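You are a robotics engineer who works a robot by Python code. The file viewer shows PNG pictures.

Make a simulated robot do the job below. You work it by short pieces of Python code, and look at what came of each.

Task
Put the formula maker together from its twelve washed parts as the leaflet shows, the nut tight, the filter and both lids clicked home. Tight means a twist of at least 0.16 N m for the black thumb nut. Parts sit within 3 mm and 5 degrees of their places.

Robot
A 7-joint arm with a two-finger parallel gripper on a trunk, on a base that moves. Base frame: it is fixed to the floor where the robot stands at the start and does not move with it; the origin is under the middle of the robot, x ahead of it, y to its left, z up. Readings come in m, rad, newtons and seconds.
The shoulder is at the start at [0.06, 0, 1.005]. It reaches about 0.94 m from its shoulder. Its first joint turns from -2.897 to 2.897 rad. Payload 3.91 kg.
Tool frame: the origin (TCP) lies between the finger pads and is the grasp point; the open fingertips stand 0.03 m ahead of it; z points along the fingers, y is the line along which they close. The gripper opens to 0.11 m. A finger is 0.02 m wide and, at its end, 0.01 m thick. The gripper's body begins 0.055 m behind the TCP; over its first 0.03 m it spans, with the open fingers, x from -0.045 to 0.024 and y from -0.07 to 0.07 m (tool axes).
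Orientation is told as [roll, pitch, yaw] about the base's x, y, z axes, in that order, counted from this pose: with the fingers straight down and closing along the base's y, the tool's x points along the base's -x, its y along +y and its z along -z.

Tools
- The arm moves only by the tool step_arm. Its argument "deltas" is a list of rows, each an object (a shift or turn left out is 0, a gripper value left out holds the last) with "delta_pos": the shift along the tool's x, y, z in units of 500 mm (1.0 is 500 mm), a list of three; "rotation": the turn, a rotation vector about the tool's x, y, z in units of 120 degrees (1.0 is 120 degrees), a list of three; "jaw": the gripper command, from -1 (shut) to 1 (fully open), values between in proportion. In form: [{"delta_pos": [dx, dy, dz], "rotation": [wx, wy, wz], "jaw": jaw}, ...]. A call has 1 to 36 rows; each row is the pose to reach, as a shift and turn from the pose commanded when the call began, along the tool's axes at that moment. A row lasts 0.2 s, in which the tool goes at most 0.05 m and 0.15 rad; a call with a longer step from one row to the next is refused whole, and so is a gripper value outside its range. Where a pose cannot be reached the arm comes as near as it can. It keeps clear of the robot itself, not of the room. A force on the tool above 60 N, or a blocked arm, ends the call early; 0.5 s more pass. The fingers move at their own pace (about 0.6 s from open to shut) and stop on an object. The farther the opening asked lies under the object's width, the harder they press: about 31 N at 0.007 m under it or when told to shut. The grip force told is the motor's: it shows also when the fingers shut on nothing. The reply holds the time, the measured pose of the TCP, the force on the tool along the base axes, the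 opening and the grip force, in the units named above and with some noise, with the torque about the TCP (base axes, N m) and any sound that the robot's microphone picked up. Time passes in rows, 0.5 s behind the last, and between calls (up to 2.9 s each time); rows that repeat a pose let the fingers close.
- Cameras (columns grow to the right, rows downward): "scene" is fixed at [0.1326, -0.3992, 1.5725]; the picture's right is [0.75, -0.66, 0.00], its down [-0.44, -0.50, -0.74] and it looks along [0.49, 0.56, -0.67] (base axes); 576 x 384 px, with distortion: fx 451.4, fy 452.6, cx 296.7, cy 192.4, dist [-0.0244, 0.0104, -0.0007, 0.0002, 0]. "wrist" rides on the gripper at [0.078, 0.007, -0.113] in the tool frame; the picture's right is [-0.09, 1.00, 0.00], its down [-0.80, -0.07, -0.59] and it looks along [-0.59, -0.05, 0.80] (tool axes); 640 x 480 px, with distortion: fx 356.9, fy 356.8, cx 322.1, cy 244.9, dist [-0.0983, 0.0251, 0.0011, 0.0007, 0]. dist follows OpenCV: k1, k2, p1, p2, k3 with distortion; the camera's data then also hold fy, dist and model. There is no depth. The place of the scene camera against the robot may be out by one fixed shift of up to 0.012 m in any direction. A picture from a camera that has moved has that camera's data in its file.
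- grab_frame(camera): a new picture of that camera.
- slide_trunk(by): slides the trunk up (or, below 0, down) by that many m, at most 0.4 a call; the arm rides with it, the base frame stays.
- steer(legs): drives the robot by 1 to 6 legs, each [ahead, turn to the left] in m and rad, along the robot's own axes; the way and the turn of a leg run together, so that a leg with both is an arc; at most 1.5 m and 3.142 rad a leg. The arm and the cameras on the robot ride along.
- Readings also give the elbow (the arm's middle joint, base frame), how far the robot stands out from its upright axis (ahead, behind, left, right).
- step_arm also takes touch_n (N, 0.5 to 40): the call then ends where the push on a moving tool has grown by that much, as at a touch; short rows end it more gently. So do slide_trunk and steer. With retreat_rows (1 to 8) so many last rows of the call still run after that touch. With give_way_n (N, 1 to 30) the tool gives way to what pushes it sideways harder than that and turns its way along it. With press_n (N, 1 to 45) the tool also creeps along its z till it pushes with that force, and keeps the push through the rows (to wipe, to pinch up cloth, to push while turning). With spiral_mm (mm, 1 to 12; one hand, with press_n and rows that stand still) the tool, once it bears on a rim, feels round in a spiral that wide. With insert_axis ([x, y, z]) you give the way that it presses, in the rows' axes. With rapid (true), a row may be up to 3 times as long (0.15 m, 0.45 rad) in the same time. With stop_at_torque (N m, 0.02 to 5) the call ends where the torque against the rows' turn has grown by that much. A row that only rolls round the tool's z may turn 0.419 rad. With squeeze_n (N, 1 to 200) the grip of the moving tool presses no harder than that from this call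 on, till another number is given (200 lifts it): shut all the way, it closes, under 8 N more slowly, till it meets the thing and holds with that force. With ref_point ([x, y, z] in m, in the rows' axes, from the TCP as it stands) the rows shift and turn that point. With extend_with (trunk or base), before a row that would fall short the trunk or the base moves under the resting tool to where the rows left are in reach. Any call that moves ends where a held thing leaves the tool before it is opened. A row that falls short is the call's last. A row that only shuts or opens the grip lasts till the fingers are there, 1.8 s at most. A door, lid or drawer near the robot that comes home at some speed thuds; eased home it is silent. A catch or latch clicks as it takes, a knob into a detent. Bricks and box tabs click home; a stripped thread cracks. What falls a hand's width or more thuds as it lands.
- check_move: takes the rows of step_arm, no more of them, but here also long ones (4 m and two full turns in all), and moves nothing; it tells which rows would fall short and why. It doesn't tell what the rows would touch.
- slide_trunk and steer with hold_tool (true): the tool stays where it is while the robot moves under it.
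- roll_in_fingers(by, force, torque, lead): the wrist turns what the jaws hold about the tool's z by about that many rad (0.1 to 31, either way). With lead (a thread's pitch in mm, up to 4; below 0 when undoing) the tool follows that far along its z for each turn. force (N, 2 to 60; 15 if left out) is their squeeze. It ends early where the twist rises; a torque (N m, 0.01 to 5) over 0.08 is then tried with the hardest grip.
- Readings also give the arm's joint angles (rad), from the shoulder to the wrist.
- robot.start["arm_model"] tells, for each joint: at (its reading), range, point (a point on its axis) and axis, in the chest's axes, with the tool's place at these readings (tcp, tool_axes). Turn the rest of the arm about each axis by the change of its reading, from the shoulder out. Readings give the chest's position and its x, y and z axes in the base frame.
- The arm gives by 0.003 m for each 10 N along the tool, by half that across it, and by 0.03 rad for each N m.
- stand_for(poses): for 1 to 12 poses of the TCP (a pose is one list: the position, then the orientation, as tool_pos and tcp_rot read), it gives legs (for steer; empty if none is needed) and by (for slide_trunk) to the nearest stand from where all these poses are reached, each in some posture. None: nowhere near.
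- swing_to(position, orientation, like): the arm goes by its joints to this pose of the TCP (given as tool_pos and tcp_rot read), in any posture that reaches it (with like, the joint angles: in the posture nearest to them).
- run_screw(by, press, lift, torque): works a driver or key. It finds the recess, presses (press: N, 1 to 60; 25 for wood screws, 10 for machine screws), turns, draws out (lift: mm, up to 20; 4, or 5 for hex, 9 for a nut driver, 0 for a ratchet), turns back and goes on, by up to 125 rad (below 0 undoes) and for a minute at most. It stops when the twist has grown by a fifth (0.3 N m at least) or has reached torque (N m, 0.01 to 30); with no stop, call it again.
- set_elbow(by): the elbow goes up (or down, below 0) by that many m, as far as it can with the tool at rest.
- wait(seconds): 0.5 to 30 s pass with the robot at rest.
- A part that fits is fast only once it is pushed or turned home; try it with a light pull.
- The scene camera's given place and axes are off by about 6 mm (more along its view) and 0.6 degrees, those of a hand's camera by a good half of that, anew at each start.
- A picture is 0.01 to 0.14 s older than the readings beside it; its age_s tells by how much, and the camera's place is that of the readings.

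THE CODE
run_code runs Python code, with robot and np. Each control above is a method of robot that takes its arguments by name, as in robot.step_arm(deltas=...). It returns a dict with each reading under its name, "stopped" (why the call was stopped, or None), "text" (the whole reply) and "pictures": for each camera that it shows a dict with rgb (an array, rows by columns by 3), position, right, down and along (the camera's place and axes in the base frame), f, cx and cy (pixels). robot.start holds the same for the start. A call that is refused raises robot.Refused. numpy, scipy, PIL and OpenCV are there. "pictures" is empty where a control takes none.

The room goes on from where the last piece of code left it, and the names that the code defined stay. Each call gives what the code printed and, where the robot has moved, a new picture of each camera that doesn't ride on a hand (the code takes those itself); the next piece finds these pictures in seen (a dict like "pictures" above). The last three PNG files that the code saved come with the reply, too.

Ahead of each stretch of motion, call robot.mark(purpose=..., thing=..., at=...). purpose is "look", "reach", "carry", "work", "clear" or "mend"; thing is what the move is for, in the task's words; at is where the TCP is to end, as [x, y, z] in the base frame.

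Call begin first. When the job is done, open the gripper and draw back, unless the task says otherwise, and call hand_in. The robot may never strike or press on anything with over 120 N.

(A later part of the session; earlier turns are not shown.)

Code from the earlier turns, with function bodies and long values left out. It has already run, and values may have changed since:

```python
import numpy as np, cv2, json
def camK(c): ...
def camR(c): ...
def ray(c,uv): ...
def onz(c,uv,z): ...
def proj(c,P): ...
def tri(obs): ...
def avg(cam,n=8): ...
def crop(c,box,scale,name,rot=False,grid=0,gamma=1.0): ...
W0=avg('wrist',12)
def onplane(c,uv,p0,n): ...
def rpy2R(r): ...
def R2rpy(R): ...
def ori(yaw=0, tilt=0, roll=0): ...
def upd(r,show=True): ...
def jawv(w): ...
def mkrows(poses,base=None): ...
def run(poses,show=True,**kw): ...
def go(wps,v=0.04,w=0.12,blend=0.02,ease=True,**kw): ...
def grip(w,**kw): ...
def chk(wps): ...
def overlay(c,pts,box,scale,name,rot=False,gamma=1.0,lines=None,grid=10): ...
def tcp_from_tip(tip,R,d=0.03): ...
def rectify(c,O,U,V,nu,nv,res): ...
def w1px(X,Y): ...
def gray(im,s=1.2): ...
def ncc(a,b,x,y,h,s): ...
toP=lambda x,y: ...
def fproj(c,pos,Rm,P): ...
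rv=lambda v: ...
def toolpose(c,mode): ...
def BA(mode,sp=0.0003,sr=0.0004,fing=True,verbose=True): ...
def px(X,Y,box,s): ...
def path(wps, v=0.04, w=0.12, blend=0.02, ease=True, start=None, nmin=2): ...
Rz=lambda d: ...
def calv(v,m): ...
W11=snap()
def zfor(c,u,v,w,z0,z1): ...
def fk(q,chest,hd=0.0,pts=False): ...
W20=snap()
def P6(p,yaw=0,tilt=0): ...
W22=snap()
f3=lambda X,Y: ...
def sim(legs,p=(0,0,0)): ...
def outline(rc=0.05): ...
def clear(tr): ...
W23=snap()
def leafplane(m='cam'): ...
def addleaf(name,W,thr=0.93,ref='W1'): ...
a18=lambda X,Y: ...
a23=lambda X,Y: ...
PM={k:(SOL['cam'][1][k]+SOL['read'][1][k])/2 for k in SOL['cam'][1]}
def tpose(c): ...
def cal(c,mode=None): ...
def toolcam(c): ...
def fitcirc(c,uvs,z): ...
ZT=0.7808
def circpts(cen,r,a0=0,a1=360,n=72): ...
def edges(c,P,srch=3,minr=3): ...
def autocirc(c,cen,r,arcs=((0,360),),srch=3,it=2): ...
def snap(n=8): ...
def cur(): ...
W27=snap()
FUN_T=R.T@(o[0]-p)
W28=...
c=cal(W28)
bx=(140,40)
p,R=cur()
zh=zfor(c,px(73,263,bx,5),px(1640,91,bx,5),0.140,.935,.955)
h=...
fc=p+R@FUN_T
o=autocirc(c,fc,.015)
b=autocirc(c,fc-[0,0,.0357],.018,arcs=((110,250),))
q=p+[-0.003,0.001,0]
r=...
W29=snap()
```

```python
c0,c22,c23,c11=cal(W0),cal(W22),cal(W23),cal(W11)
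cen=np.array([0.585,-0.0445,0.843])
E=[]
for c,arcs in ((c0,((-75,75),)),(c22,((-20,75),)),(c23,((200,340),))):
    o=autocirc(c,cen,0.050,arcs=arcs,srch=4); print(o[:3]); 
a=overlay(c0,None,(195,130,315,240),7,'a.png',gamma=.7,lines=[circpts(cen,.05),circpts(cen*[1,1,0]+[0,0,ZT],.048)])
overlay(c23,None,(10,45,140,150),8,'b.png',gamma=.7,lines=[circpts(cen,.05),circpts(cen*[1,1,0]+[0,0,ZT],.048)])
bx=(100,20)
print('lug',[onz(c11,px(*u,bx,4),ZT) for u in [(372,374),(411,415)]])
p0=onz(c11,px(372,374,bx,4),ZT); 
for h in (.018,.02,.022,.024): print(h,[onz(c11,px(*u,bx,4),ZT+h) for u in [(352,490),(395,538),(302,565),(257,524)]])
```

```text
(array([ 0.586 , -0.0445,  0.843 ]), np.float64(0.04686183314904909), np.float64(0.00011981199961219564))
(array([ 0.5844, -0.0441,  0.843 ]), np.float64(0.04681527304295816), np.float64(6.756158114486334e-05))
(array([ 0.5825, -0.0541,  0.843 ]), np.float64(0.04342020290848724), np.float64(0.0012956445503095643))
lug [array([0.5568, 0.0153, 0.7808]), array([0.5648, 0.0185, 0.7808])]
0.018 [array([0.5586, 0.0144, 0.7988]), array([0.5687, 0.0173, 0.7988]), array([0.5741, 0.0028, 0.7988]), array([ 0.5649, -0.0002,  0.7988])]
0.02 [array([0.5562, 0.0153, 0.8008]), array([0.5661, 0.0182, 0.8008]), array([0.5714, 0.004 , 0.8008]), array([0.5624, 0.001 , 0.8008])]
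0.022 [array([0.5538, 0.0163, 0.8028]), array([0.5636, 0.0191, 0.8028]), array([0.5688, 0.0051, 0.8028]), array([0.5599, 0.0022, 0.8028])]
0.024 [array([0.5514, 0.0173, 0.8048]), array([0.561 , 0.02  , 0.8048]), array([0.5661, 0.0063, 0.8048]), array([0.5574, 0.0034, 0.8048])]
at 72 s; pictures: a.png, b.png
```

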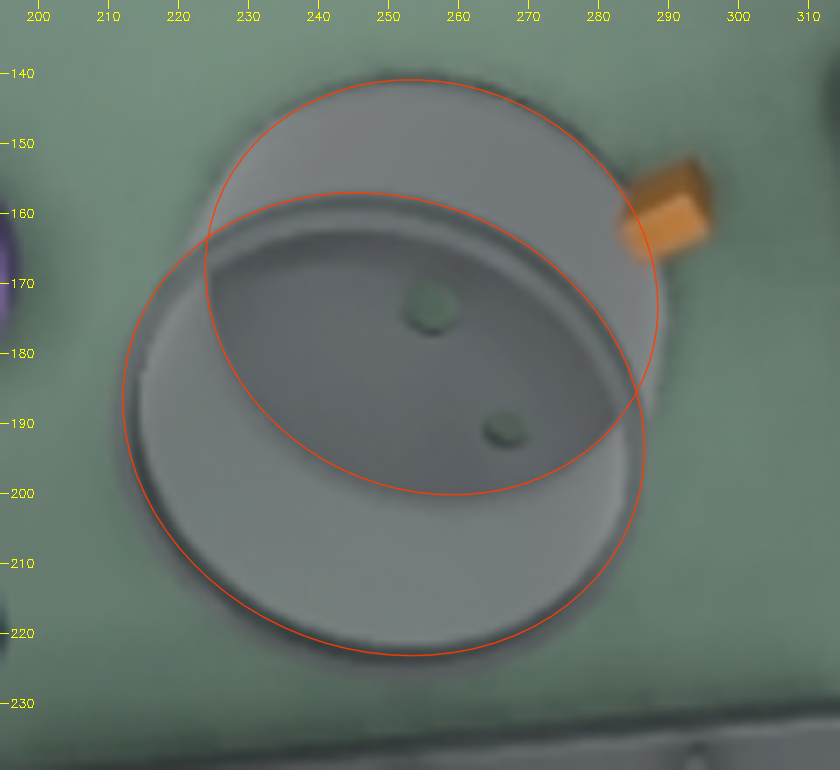

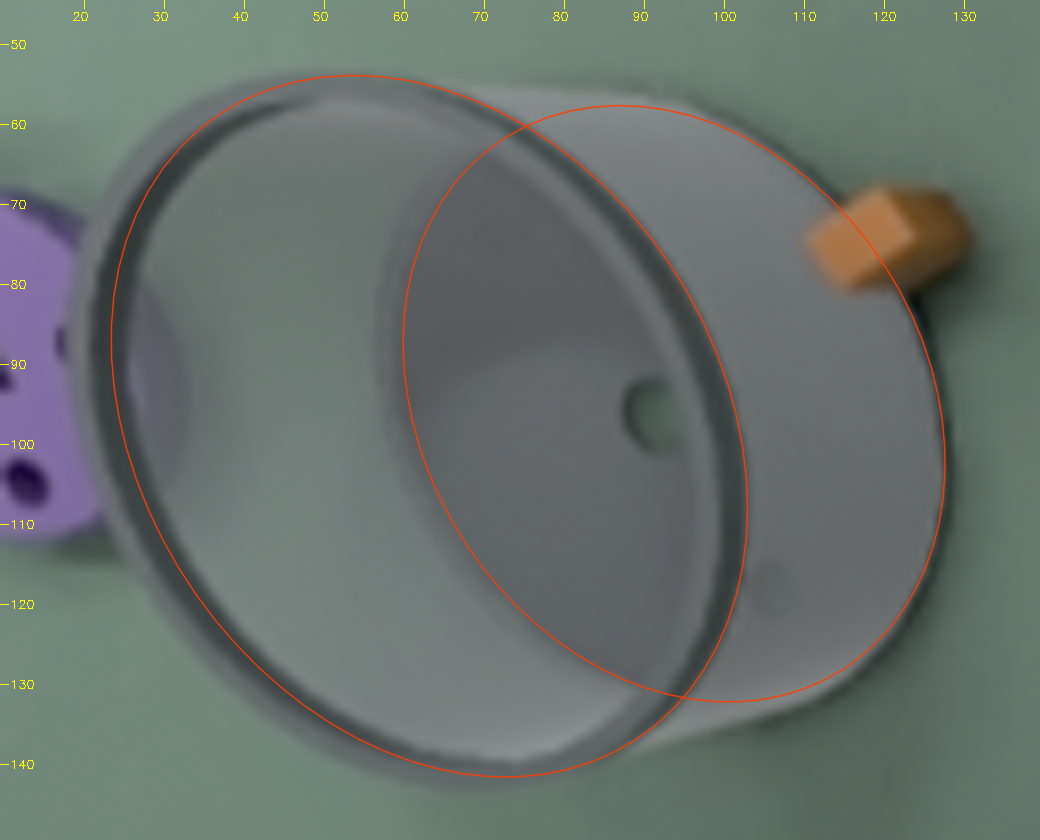

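```python
p,R=cur()
robot.mark(purpose='clear',thing='funnel',at=list(p+[-0.01,0,0.05]))
r=run([(p,R,0.062)]*2,show=False)
W30=snap(); c=cal(W30); o=autocirc(c,np.array([0.762,-0.0347,0.955]),.015,srch=5); print('funnel',o[:3])
Rg=ori(-68.7,0); tub=np.array([0.585,-0.0445,0.849])
robot.mark(purpose='reach',thing='tub (powder container)',at=list(tub+[0,0,0.01]))
p,R=cur()
wp=[(p+[-0.008,0,0.04],R),((0.68,-0.04,1.04),ori(-25,8),0.11),((0.595,-0.044,0.98),Rg),(tub+[0,0,0.052],Rg,None,0.02)]
r=go(wp,v=0.04,w=0.13,blend=0.02)
W31=snap()
crop(W31,(100,0,540,310),4,'a.png',gamma=.8,grid=10)
```

```text
cam-read offset mm [-1.5831  1.2311  0.6802]
funnel (array([ 0.7631, -0.0349,  0.955 ]), np.float64(0.015132816413217152), np.float64(5.629239252152052e-05))
t 76.1 pos [0.5862, -0.0429, 0.901] rpy [  0.1   0.6 -68.4] F [-0.2, -0.3, 0.4] T [-0.01, -0.02, 0.01] open 0.1101 grip 0.2 stop: None
    joint angles: [0.44, 0.738, -0.251, 2.098, 0.501, 0.37, 0.082]
    joints allow a turn about the tool's z of: [3.491, -4.538]
cam-read offset mm [ 0.5585 -0.1515  0.5005]
at 76 s; pictures: scene, a.png
```

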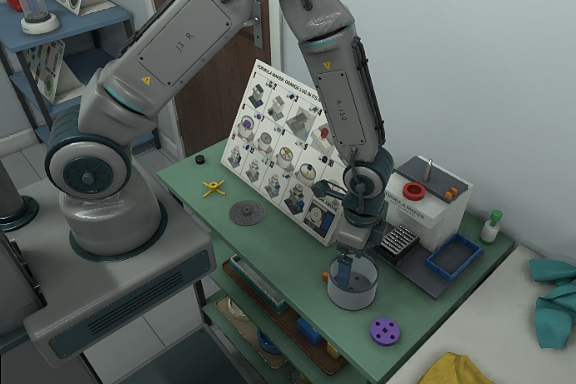

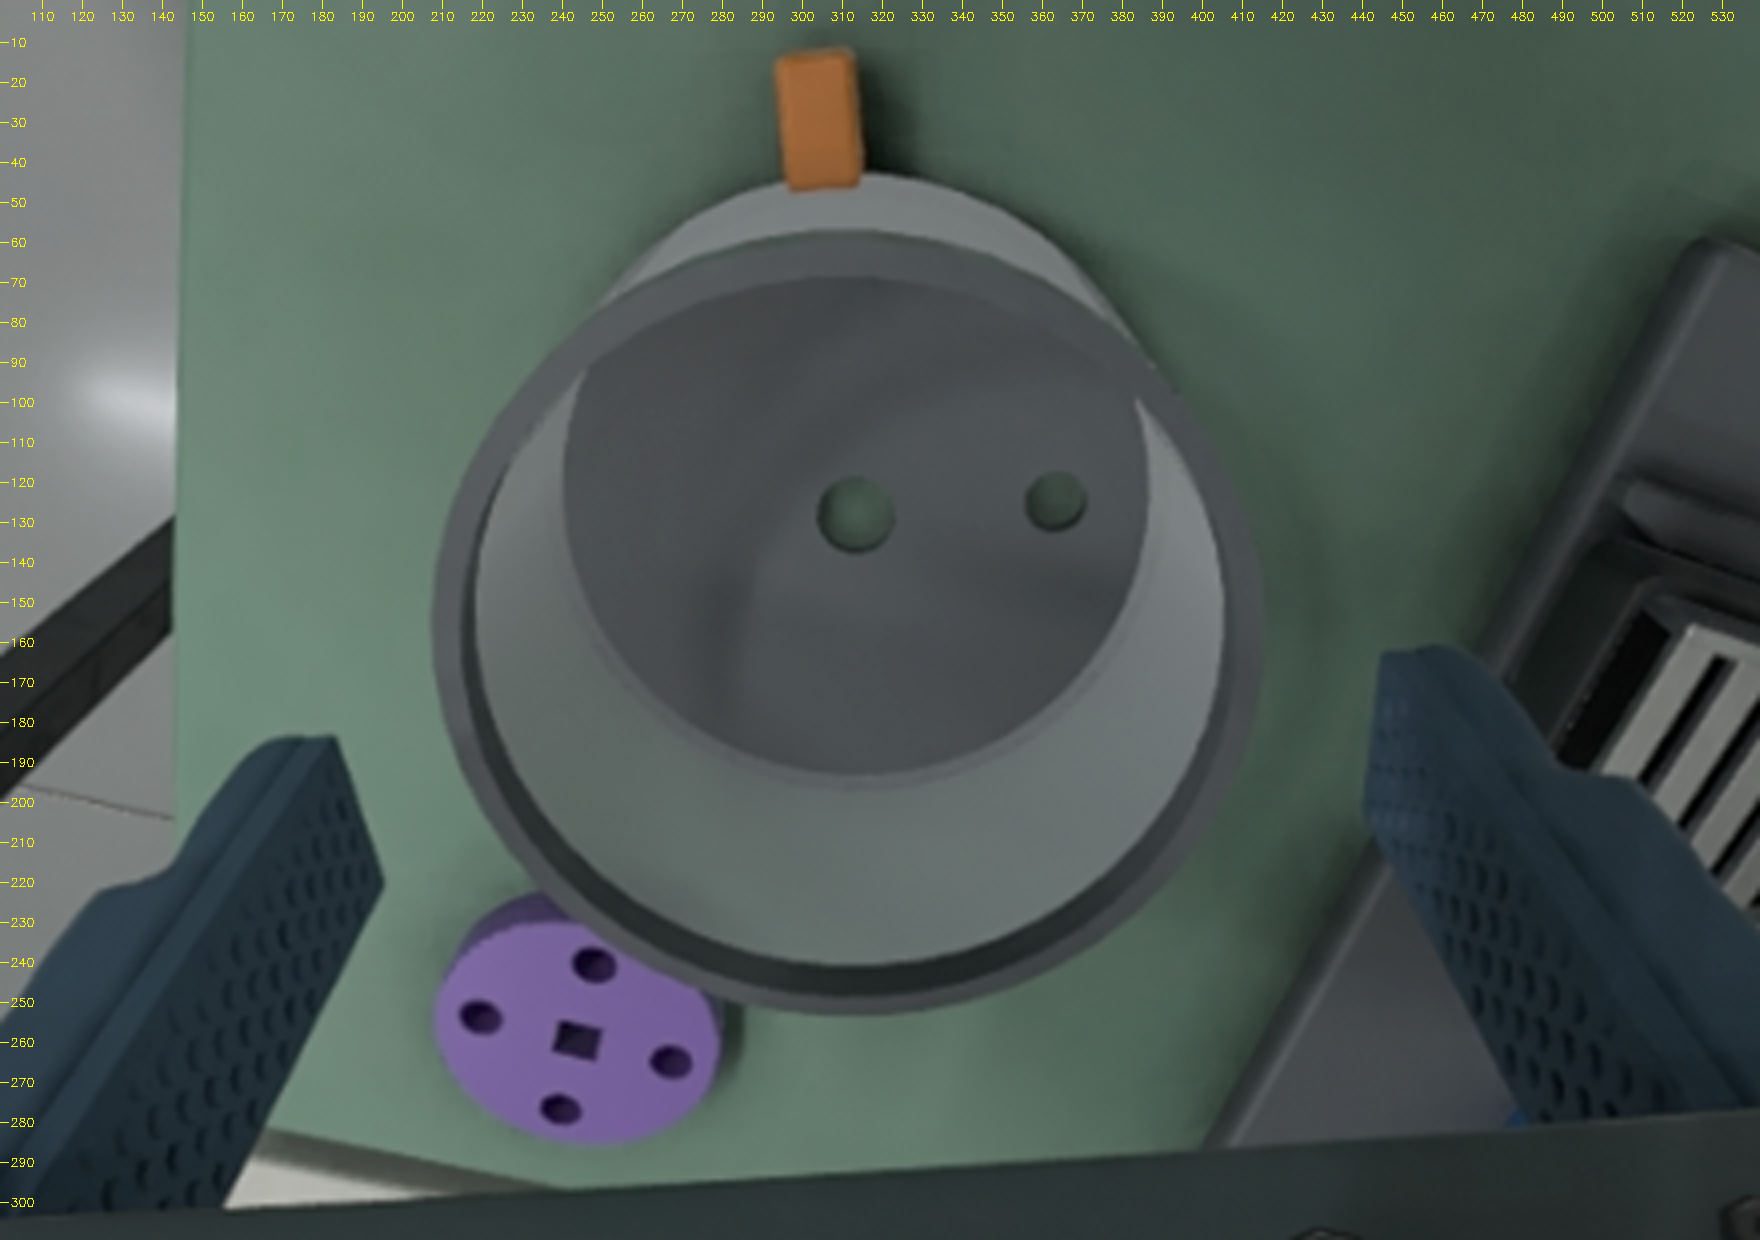

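```python
c=cal(W31); bx=(100,0); p,R=cur(); print(p,np.degrees(R2rpy(R)))
hc=fitcirc(c,[px(*u,bx,4) for u in [(817,515),(895,515),(855,476),(856,553)]],ZT+.003); h=autocirc(c,hc[0],hc[1],srch=2); print('hole',h[:3])
rc=fitcirc(c,[px(*u,bx,4) for u in [(432,620),(1266,620),(845,229),(855,1017)]],.849); o=autocirc(c,rc[0],rc[1],srch=2); print('rim',o[:3])
for z in (.845,.847,.849,.851,.853): print(z,fitcirc(c,o[3],z))
b=fitcirc(c,[px(*u,bx,4) for u in [(625,280),(700,213),(780,178),(900,174),(980,200),(1075,265)]],ZT); print('base',b)
lug=np.array([onz(c,px(*u,bx,4),ZT+.02) for u in [(775,58),(852,50),(862,186),(787,193)]]); print(lug, np.degrees(np.arctan2(*((lug[0]+lug[1])/2-h[0])[1::-1])))
h2=fitcirc(c,[px(*u,bx,4) for u in [(1024,502),(1087,500),(1058,470),(1054,532)]],ZT+.003); print(h2,np.degrees(np.arctan2(*(h2[0]-h[0])[1::-1])),np.linalg.norm(h2[0]-h[0]))
print('wheel',[tri([(c,px(*u,bx,4)),(c0,px(*v,(140,120),5))]) for u,v in [((577,1040),(182,242)),((594,964),(246,236)),((480,1017),(162,181)),((671,1062),(201,299)),((561,1109),(120,247))]])
```

```text
[ 0.5865 -0.043   0.9013] [  0.0638   0.5403 -68.3351]
hole (array([ 0.5851, -0.0435,  0.7838]), np.float64(0.006338478198799789), np.float64(5.323344858053935e-05))
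rim (array([ 0.5852, -0.0435,  0.849 ]), np.float64(0.050960477598197315), np.float64(0.0002648048045198415))
0.845 (array([ 0.5856, -0.0453,  0.845 ]), np.float64(0.0521970180334265), np.float64(0.0002493798393200205))
0.847 (array([ 0.5854, -0.0444,  0.847 ]), np.float64(0.05156658591971341), np.float64(0.00024636784619969635))
0.849 (array([ 0.5852, -0.0436,  0.849 ]), np.float64(0.05093615380601277), np.float64(0.0002433558530793713))
0.851 (array([ 0.585 , -0.0427,  0.851 ]), np.float64(0.05030572169230574), np.float64(0.00024034385995905103))
0.853 (array([ 0.5848, -0.0418,  0.853 ]), np.float64(0.049675289578598215), np.float64(0.0002373318668387271))
base (array([ 0.5845, -0.0411,  0.7808]), np.float64(0.04777394777228144), np.float64(0.00016454076647530986))
[[0.5572 0.0165 0.8008]
 [0.5663 0.0202 0.8008]
 [0.572  0.0052 0.8008]
 [0.5627 0.0015 0.8008]] 110.74383954289787
(array([ 0.6149, -0.0319,  0.7838]), np.float64(0.005033562450686372), np.float64(2.6534989984982727e-06)) 21.27142705055269 0.03193536324275254
wheel [(array([ 0.5612, -0.1569,  0.7922]), [0.9, 0.9]), (array([ 0.5612, -0.1372,  0.7928]), [0.8, 0.8]), (array([ 0.542 , -0.1565,  0.7926]), [1.0, 1.0]), (array([ 0.5801, -0.1575,  0.7914]), [0.7, 0.7]), (array([ 0.561 , -0.1762,  0.7917]), [0.9, 0.9])]
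at 76 s; pictures: none, as the robot has not moved
```

```python
Rg=ori(-69,0); pg=np.array([0.5852,-0.0435,0.860])
r=go([(pg+[0,0,0.028],Rg),(pg,Rg)],v=0.012,blend=0.003)
W32=snap(); c=cal(W32); p,R=cur(); print(p,np.degrees(R2rpy(R)))
h=autocirc(c,h[0],h[1],srch=5); print('hole',h[:3])
crop(W32,(100,0,540,310),3,'a.png',gamma=.8,grid=20)
```

```text
t 77.6 pos [0.5853, -0.0436, 0.8594] rpy [ -0.1  -0.2 -69.3] F [0.2, -0.2, -0.3] T [-0.02, -0.01, 0.0] open 0.1101 grip 0.0 stop: None
    joint angles: [0.485, 0.836, -0.19, 2.079, 0.538, 0.271, 0.063]
    joints allow a turn about the tool's z of: [3.491, -4.712]
cam-read offset mm [-1.3523  0.2897  1.1091]
[ 0.5846 -0.0435  0.86  ] [ -0.0886  -0.1489 -69.3062]
hole (array([ 0.585 , -0.0439,  0.7838]), np.float64(0.006285146720806156), np.float64(6.769446526933394e-05))
at 78 s; pictures: scene, a.png
```

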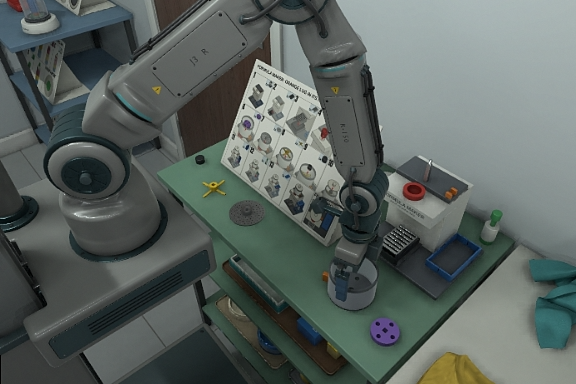

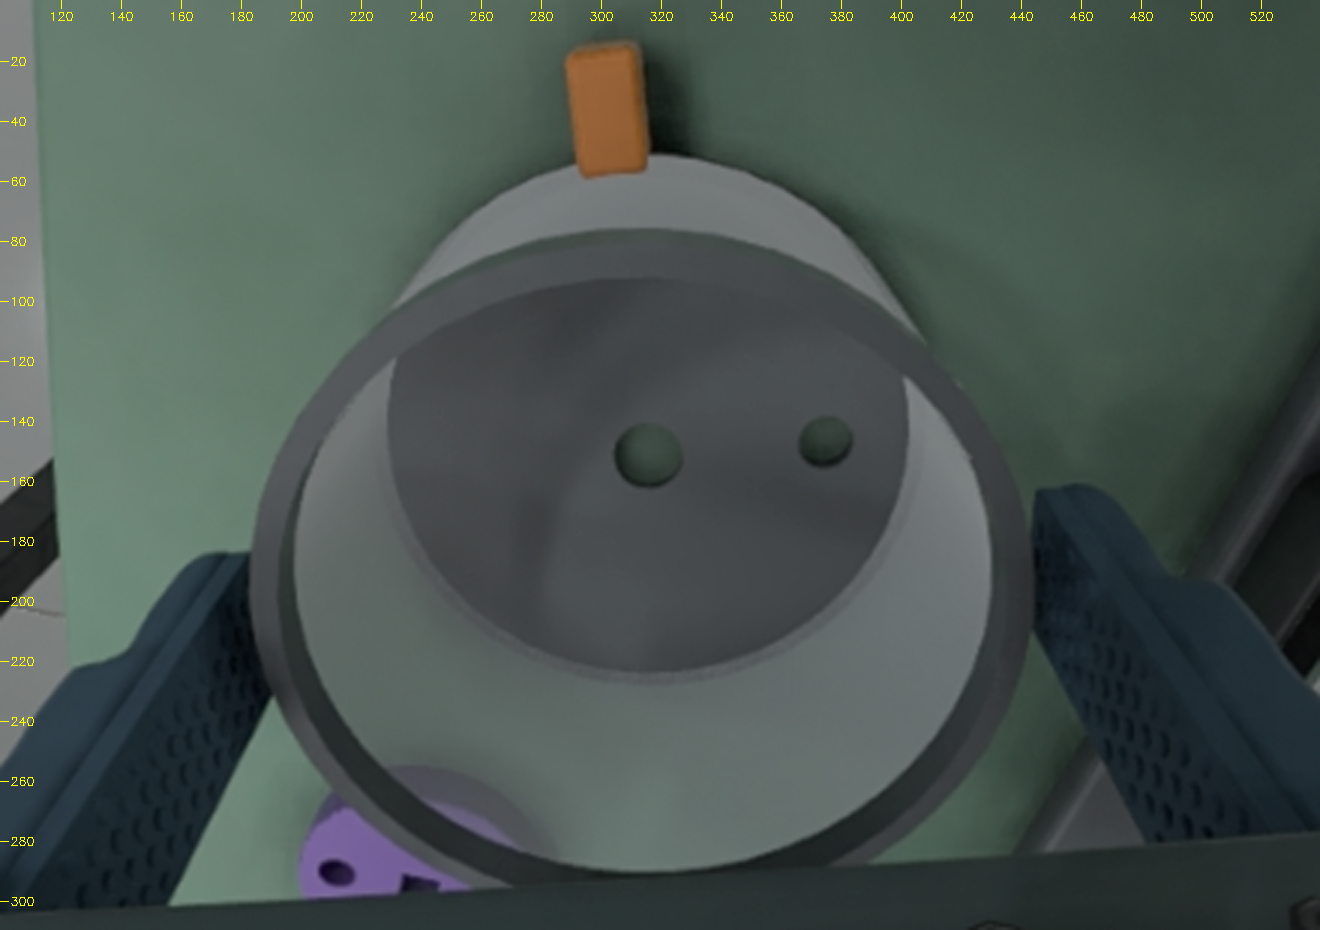

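```python
r=grip(0.0,squeeze_n=24)
W33=snap(); c=cal(W33); p,R=cur(); h=autocirc(c,h[0],h[1],srch=4); TUB_T=R.T@(h[0]-p); print(h[:3],TUB_T)
if 0.096<r['opening']<0.104:
    Rp=ori(91.3,0); sp=np.array([0.800,-0.034,1.015]); pp=sp+[0,0,0.003+0.008]-Rp@TUB_T
    robot.mark(purpose='carry',thing='tub (powder container)',at=list(pp-[0,0,0.067]))
    wp=[(p+[0,0,0.05],R,None,0.025),((0.60,-0.045,1.0),ori(-20,0)),((0.67,-0.04,1.11),ori(45,0)),(pp+[-0.01,0,0.018],Rp),(pp,Rp,None,0.012)]
    r=go(wp,v=0.04,w=0.14,blend=0.02)
    W34=snap()
    crop(W34,(170,0,470,200),6,'a.png',gamma=.8,grid=10)
```

```text
t 78.6 pos [0.5855, -0.0436, 0.8594] rpy [ -0.1  -0.2 -69.3] F [-0.1, 0.1, 0.4] T [-0.01, -0.02, 0.0] open 0.1005 grip 22.1 stop: None
    mean force: [-0.19, 0.03, -0.01]
    joint angles: [0.487, 0.836, -0.19, 2.079, 0.538, 0.271, 0.063]
    joints allow a turn about the tool's z of: [3.491, -4.712]
cam-read offset mm [-1.3261  0.215   1.0968]
(array([ 0.585 , -0.0439,  0.7838]), np.float64(0.006300673275728509), np.float64(7.001484634743007e-05)) [-0.0002  0.0001  0.0761]
t 84.4 pos [0.7995, -0.0343, 1.1027] rpy [ 0.   0.1 91.2] F [-0.2, 0.7, -1.6] T [0.0, 0.01, 0.0] open 0.1005 grip 21.0 stop: None
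    joint angles: [0.585, 0.716, 0.276, 1.339, -0.204, 1.115, -1.888]
    joints allow a turn about the tool's z of: [5.585, -1.571]
cam-read offset mm [-0.7627 -0.2565 -0.5963]
at 84 s; pictures: scene, a.png
```

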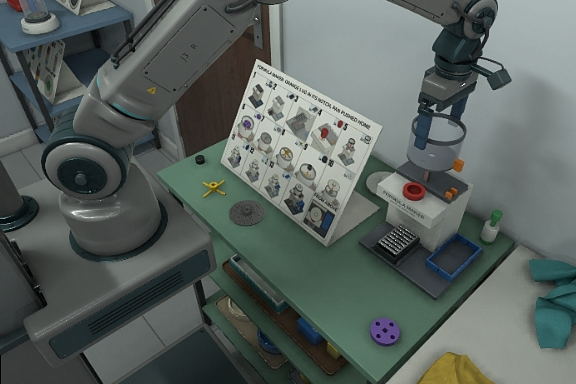

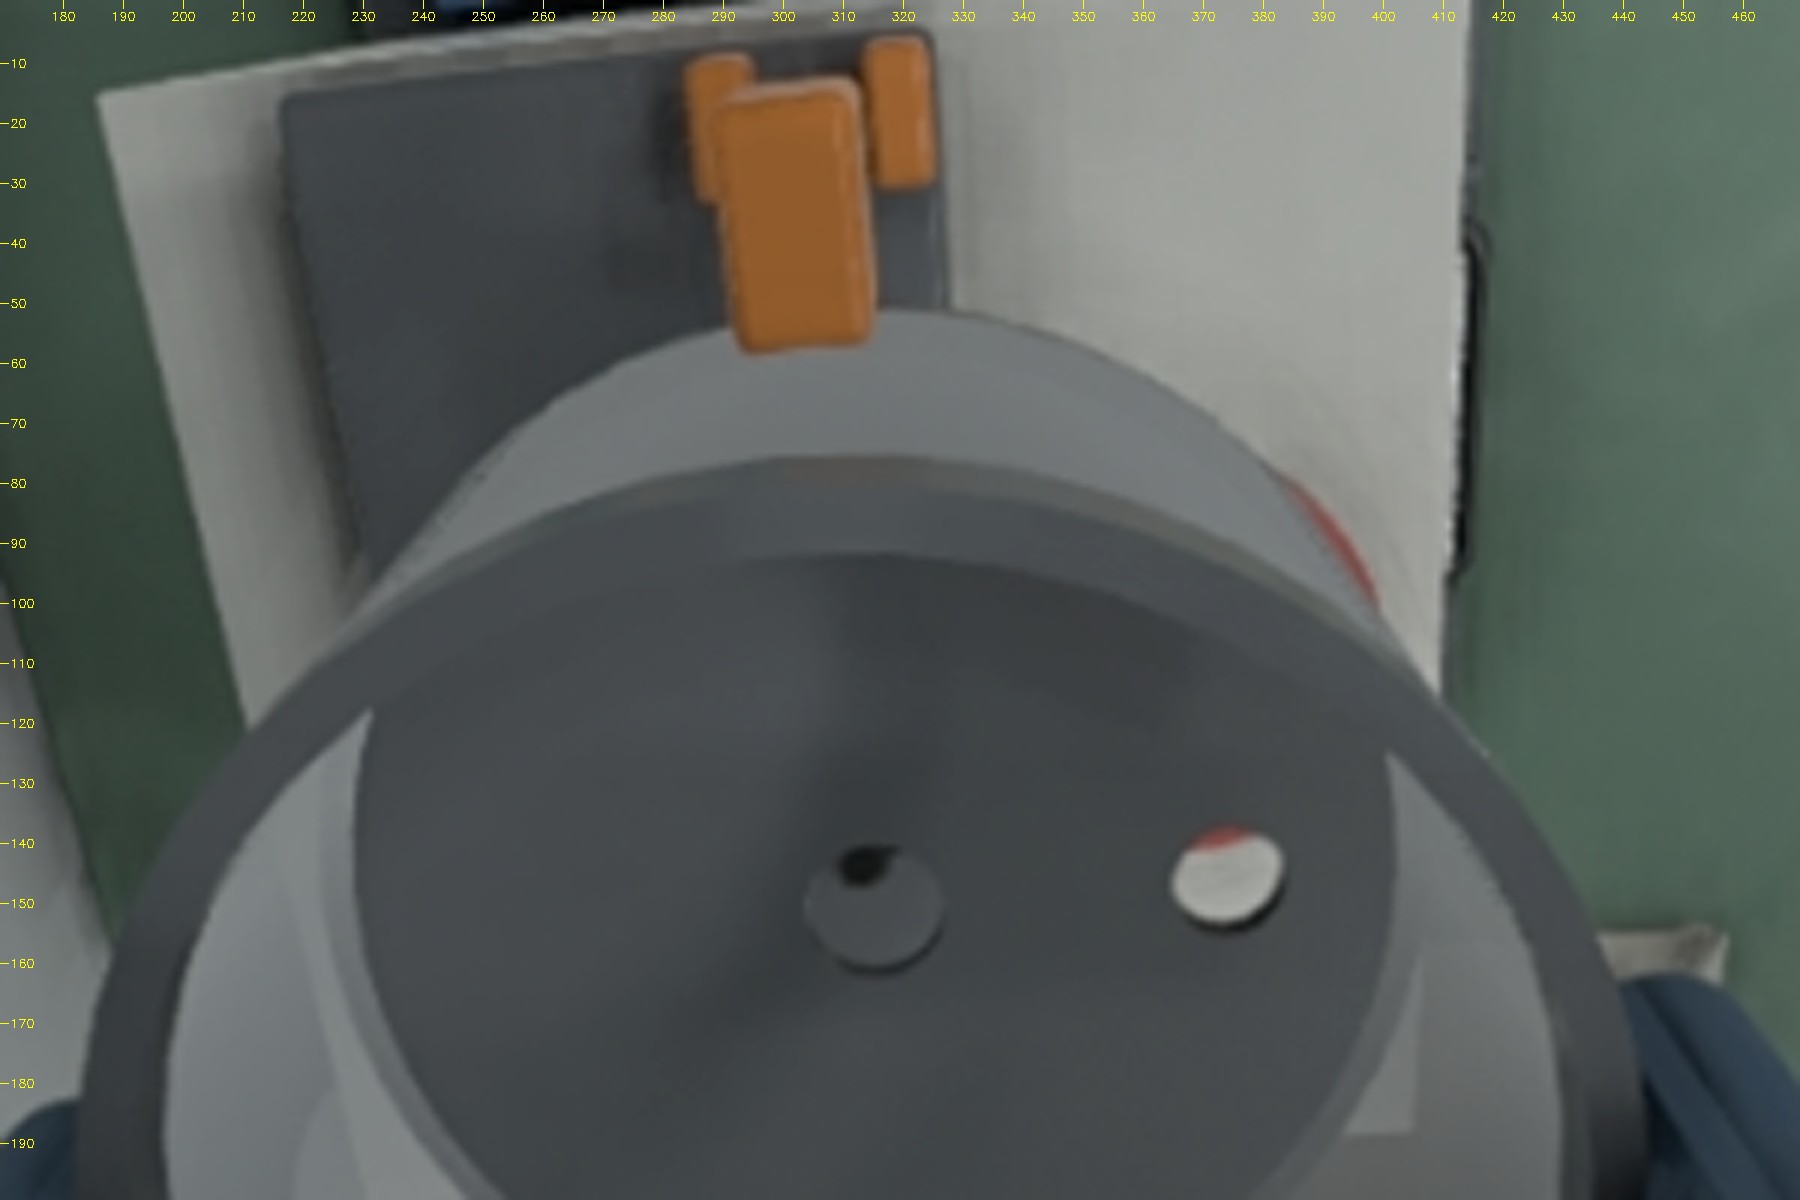

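```python
c=cal(W34); p,R=cur(); bx=(170,0)
hp=p+R@TUB_T; h=autocirc(c,hp,.0063,srch=2); print('hole',hp,h[:3])
print('tip',onz(c,px(861,864,bx,6),1.015))
nb=[onz(c,px(*u,bx,6),.9684) for u in [(683,62),(752,54),(697,203),(861,42),(928,36),(936,184),(876,190)]]; print(np.array(nb))
lug=np.array([onz(c,px(*u,bx,6),hp[2]+.017) for u in [(710,100),(858,86),(876,345),(737,355)]]); print(lug,(lug[0]+lug[1])/2,np.degrees(np.arctan2(*((lug[0]+lug[1])/2-h[0])[1::-1])))
print('head',onz(c,px(1470,20,bx,6),.945),onz(c,px(1441,690,bx,6),.945),onz(c,px(96,95,bx,6),.945))
crop(W34,(295,130,335,170),20,'a.png',gamma=.6)
```

```text
hole [ 0.7988 -0.0344  1.0263] (array([ 0.7989, -0.0351,  1.0263]), np.float64(0.005900987034901187), np.float64(0.00022959491004751614))
tip [ 0.8003 -0.0348  1.015 ]
[[ 0.8136 -0.101   0.9684]
 [ 0.8068 -0.1012  0.9684]
 [ 0.8136 -0.0883  0.9684]
 [ 0.7961 -0.1015  0.9684]
 [ 0.7896 -0.1016  0.9684]
 [ 0.7896 -0.0885  0.9684]
 [ 0.7956 -0.0883  0.9684]]
[[ 0.8053 -0.1008  1.0433]
 [ 0.7952 -0.101   1.0433]
 [ 0.7951 -0.0844  1.0433]
 [ 0.8051 -0.0843  1.0433]] [ 0.8003 -0.1009  1.0433] -88.84525722902461
head [ 0.7316 -0.0997  0.945 ] [ 0.7299 -0.0271  0.945 ] [ 0.8797 -0.1026  0.945 ]
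at 84 s; pictures: a.png
```

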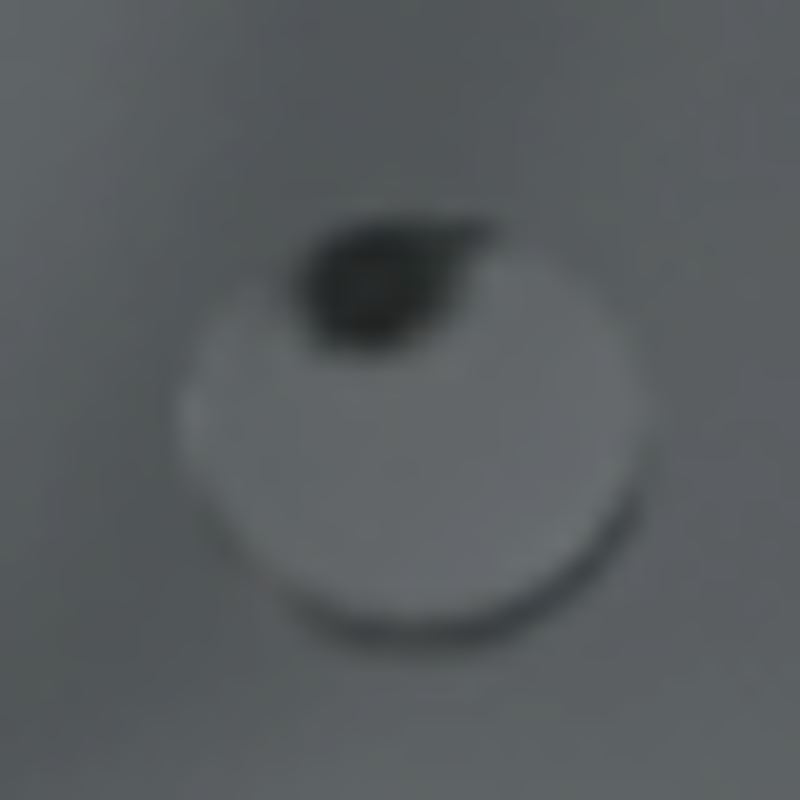

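```python
q=p+[0.0014,0.0001,0]
r=go([(q+[0,0,-0.003],R,None,0.003),(q+[0,0,-0.017],R,None,0.005)],v=0.005,blend=0.001,ease=False,touch_n=3)
W35=snap(); c=cal(W35); p,R=cur(); hp=p+R@TUB_T; print(hp)
crop(W35,(290,125,340,175),16,'a.png',gamma=.6,grid=10)
```

```text
t 85.6 pos [0.802, -0.0331, 1.0856] rpy [ 0.   0.2 91.2] F [0.1, 0.7, -0.8] T [0.03, 0.03, -0.01] open 0.1005 grip 21.8 stop: None
    joint angles: [0.579, 0.74, 0.272, 1.344, -0.211, 1.086, -1.881]
    joints allow a turn about the tool's z of: [5.585, -1.571]
cam-read offset mm [-1.5505  0.0566  0.0957]
[ 0.801  -0.0331  1.0095]
at 86 s; pictures: scene, a.png
```

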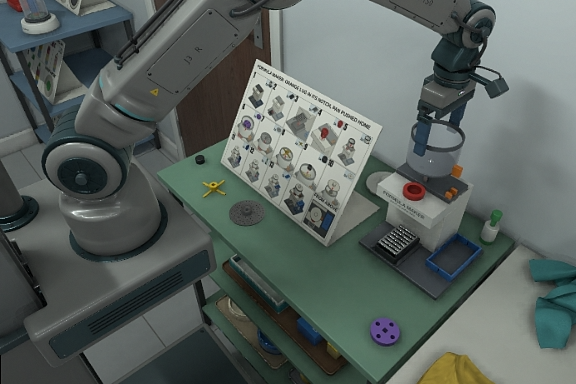

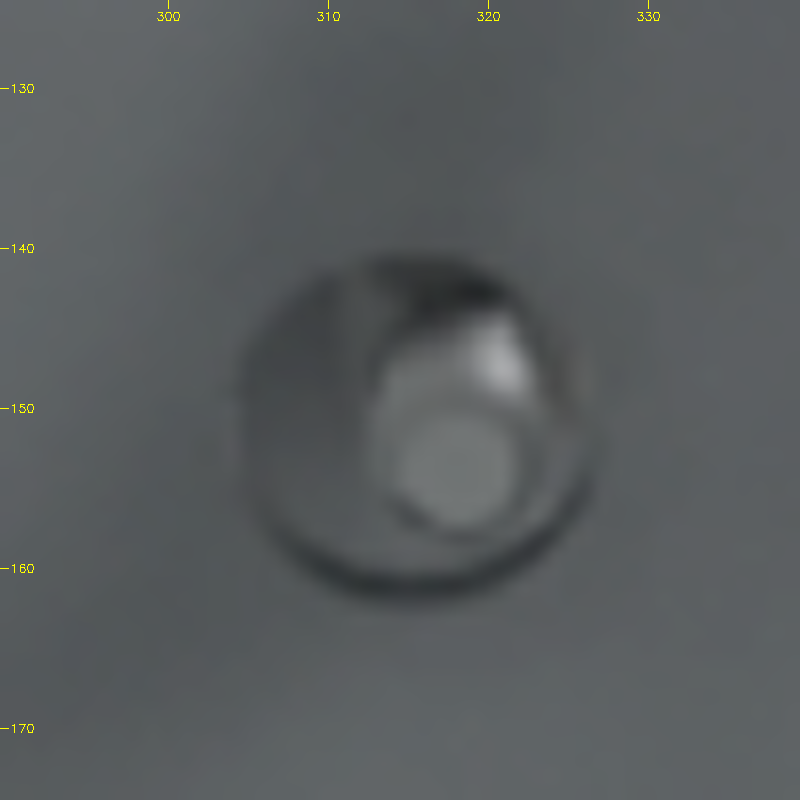

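```python
hc=onz(c,(315.5,151.3),hp[2]); tp_=onz(c,(318.1,153.7),1.015); print(hc,tp_,tp_-hc)
nb=[onz(c,u,.9684) for u in []]
dv=(tp_-hc)*[1,1,0]; q=p+dv
r=go([(q+[0,0,-0.001],R,None,0.0015),(q+[0,0,-0.012],R,None,0.002),(q+[0,0,-0.030],R,None,0.005)],v=0.004,blend=0.0005,ease=False,touch_n=4)
W36=snap(); c=cal(W36); p2,R=cur(); print(p2-p,p2+R@TUB_T)
crop(W36,(240,0,400,190),7,'a.png',gamma=.7,grid=10)
```

```text
[ 0.801  -0.0332  1.0095] [ 0.7995 -0.034   1.015 ] [-0.0015 -0.0008  0.0055]
t 88.2 pos [0.8015, -0.034, 1.0567] rpy [ 0.   0.1 91.2] F [0.0, 0.6, -0.7] T [0.04, 0.02, 0.01] open 0.1005 grip 21.4 stop: None
    joint angles: [0.579, 0.773, 0.265, 1.375, -0.22, 1.025, -1.876]
    joints allow a turn about the tool's z of: [5.585, -1.571]
cam-read offset mm [-1.3758 -0.7901 -0.4072]
[-0.0004 -0.0013 -0.0292] [ 0.8006 -0.0344  0.9803]
at 88 s; pictures: scene, a.png
```

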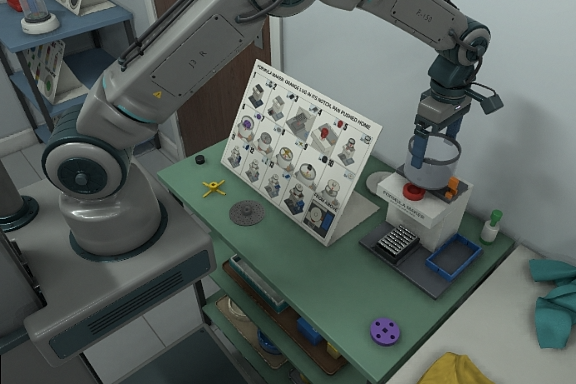

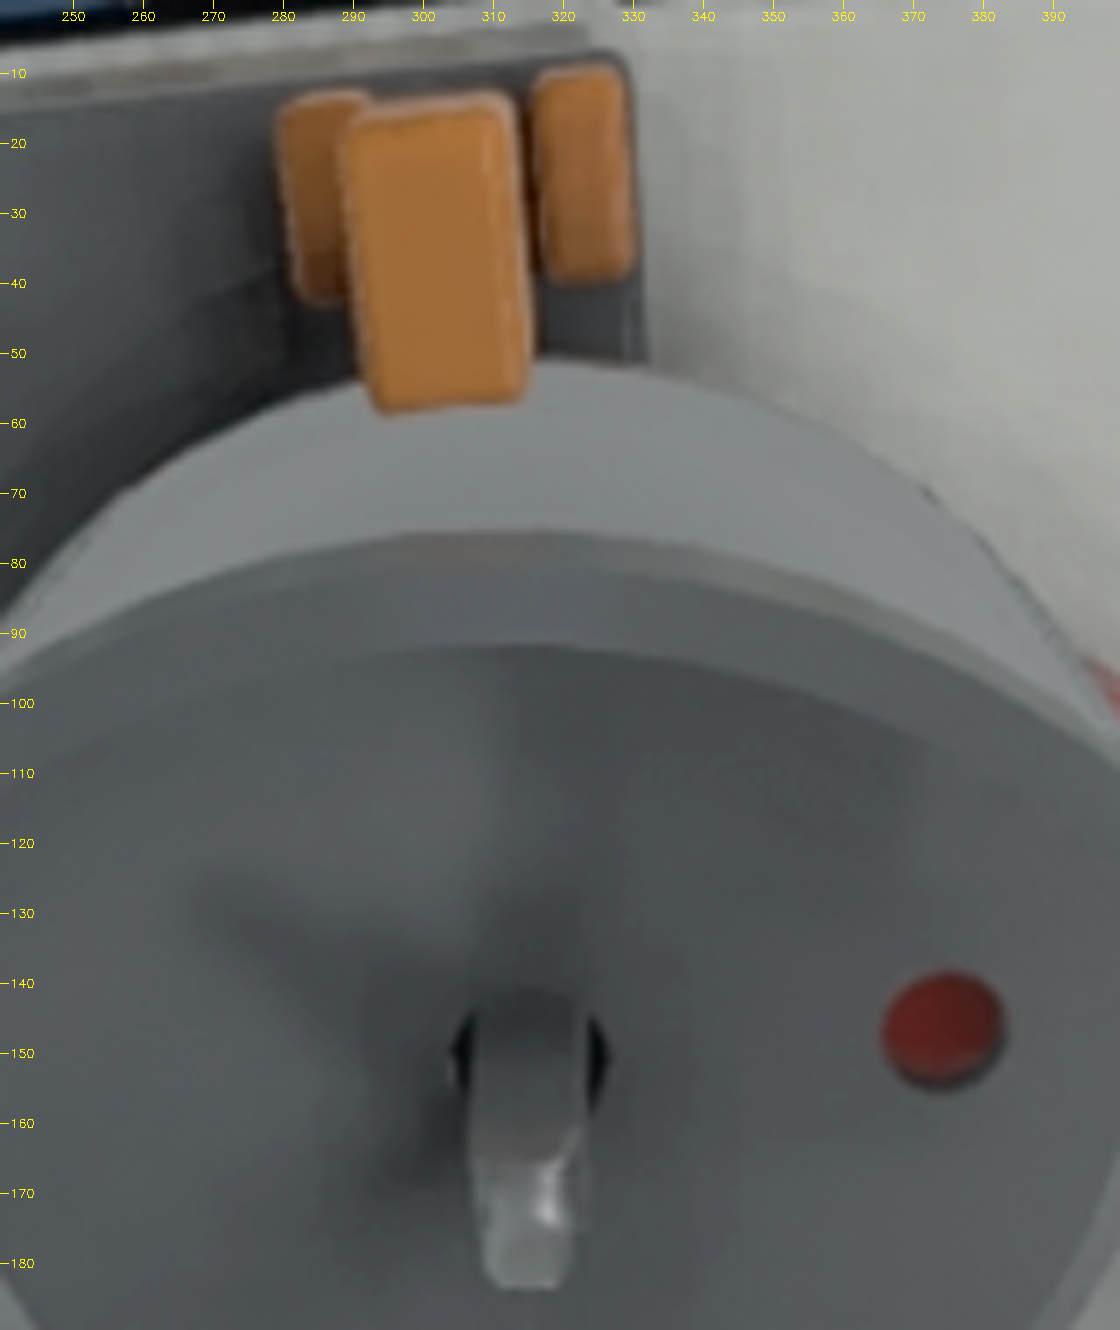

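```python
p,R=cur(); bx=(240,0); hp=p+R@TUB_T
nb=np.array([onz(c,px(*u,bx,7),.9684) for u in [(276,125),(292,280),(531,90),(545,265),(629,85),(640,260)]]); print(nb)
lug=np.array([onz(c,px(*u,bx,7),hp[2]+.017) for u in [(337,140),(517,125),(536,350),(358,365)]]); print(lug)
nx=(nb[0,0]+nb[1,0]+nb[4,0]+nb[5,0])/4; lx=(lug[0,0]+lug[1,0])/2*.65+(lug[2,0]+lug[3,0])/2*.35; print(nx,lx)
dyaw=np.degrees((nx-lx)/0.06); print(dyaw)
Rp=Rz(np.clip(dyaw,-1.5,1.5))@R
r=go([(p+[0,0,-0.004],Rp,None,0.003),(p+[0,0,-0.026],Rp,None,0.003)],v=0.004,blend=0.0005,ease=False,touch_n=4)
W37=snap(); c=cal(W37); p2,R=cur(); print(p2-p,p2+R@TUB_T)
crop(W37,(240,0,400,220),6,'a.png',gamma=.7,grid=10)
```

```text
[[ 0.8137 -0.0993  0.9684]
 [ 0.8137 -0.0895  0.9684]
 [ 0.7961 -0.1002  0.9684]
 [ 0.7959 -0.0892  0.9684]
 [ 0.7894 -0.1001  0.9684]
 [ 0.7892 -0.0891  0.9684]]
[[ 0.8072 -0.0995  0.9973]
 [ 0.7967 -0.0996  0.9973]
 [ 0.7964 -0.0873  0.9973]
 [ 0.8073 -0.0872  0.9973]]
0.8015242970189023 0.8019067884121635
-0.3652523755657431
t 90.5 pos [0.7992, -0.0344, 1.0357] rpy [-0.1  0.3 91.4] F [-0.1, 0.0, -0.9] T [0.04, -0.07, -0.04] open 0.1005 grip 21.1 stop: stopped in row 9: the force on the tool changed by as much as was asked; the commanded pose now lies on the row's line, as far along as the tool got
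    joint angles: [0.578, 0.794, 0.262, 1.396, -0.227, 0.977, -1.869]
    joints allow a turn about the tool's z of: [5.585, -1.571]
    stopped in row 9: the force on the tool changed by as much as was asked; the commanded pose now lies on the row's line, as far along as the tool got
cam-read offset mm [0.3814 0.7371 1.3187]
[-0.0014  0.0004 -0.0201] [ 0.7993 -0.0341  0.9602]
at 91 s; pictures: scene, a.png
```

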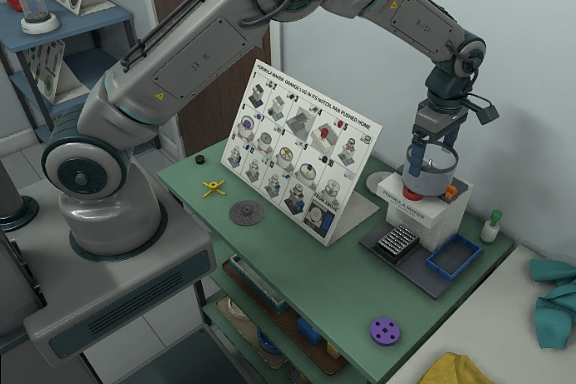

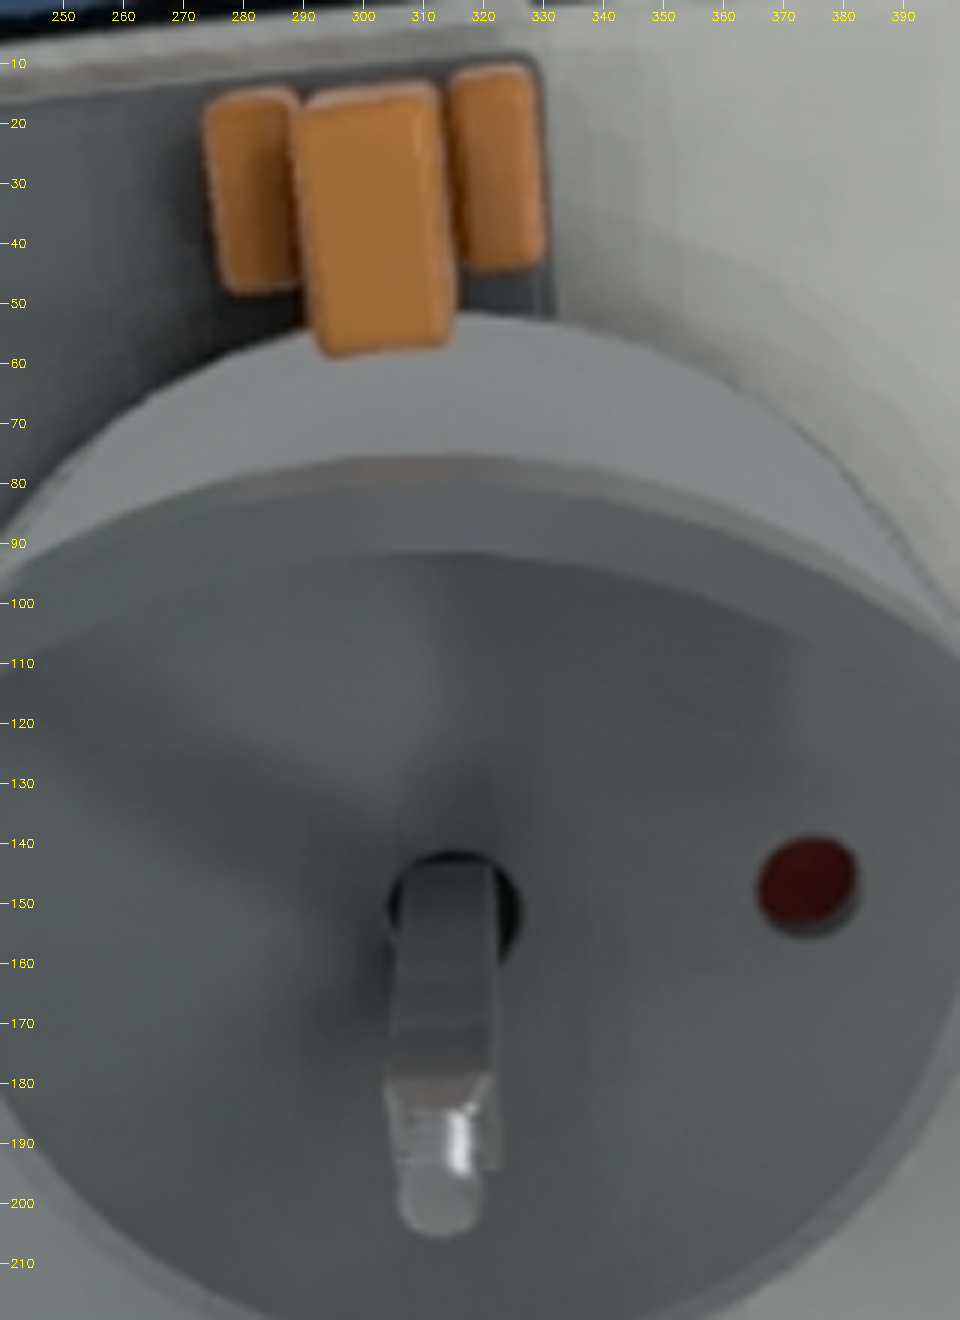

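```python
ct=toolcam(W20); bx=(180,90)
for u in [(700,495),(650,530),(634,620),(630,700),(553,725),(540,830),(525,930),(495,1010),(475,1100),(458,1185),(900,490),(940,530),(958,620),(962,685),(1018,690),(1030,800),(1036,910),(1060,1020),(1078,1180)]:
    print(u,onplane(ct,px(*u,bx,6),[0.0095,0,0],[1,0,0]))
c=cal(W37); ce=p2+R@TUB_T; zr=ce[2]+0.0652
print('bore top',autocirc(c,np.r_[ce[:2],zr],.047,arcs=((-150,-30),),srch=3)[:3])
print('floor',autocirc(c,ce,.047,arcs=((10,170),),srch=4)[:3])
bx=(240,0)
print('spindle tip',onz(c,px(440,1199,bx,6),1.015),'sq',[onplane(c,px(*u,bx,6),[0,ce[1]-.004,0],[0,1,0]) for u in [(385,1075),(492,1073),(404,868),(493,866),(440,1110)]])
overlay(c,None,(150,50,480,300),5,'a.png',gamma=.7,lines=[circpts(np.r_[ce[:2],zr],.047),circpts(np.r_[ce[:2],zr],.051),circpts(ce,.047)])
```

```text
(700, 495) [ 0.0095 -0.0066  0.0309]
(650, 530) [ 0.0095 -0.0098  0.0259]
(634, 620) [ 0.0095 -0.0099  0.0129]
(630, 700) [ 0.0095 -0.0093  0.0027]
(553, 725) [ 0.0095 -0.0138  0.0005]
(540, 830) [ 0.0095 -0.0132 -0.0107]
(525, 930) [ 0.0095 -0.013  -0.02  ]
(495, 1010) [ 0.0095 -0.0137 -0.0265]
(475, 1100) [ 0.0095 -0.0137 -0.0332]
(458, 1185) [ 0.0095 -0.0137 -0.039 ]
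(900, 490) [0.0095 0.0075 0.0291]
(940, 530) [0.0095 0.0101 0.0223]
(958, 620) [0.0095 0.0107 0.0096]
(962, 685) [0.0095 0.0106 0.0016]
(1018, 690) [0.0095 0.0139 0.0005]
(1030, 800) [ 0.0095  0.0137 -0.0113]
(1036, 910) [ 0.0095  0.0133 -0.0213]
(1060, 1020) [ 0.0095  0.0138 -0.0302]
(1078, 1180) [ 0.0095  0.0137 -0.0412]
bore top (array([ 0.7992, -0.0338,  1.0254]), np.float64(0.046871213447500254), np.float64(0.00012314845720881476))
floor (array([ 0.7994, -0.0339,  0.9602]), np.float64(0.047260358851754634), np.float64(6.304620221996131e-05))
spindle tip [ 0.7996 -0.0351  1.015 ] sq [array([ 0.8037, -0.0381,  1.0013]), array([ 0.7958, -0.0381,  1.0019]), array([ 0.8037, -0.0381,  0.9589]), array([ 0.7956, -0.0381,  0.9597]), array([ 0.7995, -0.0381,  1.0074])]
at 91 s; pictures: a.png
```

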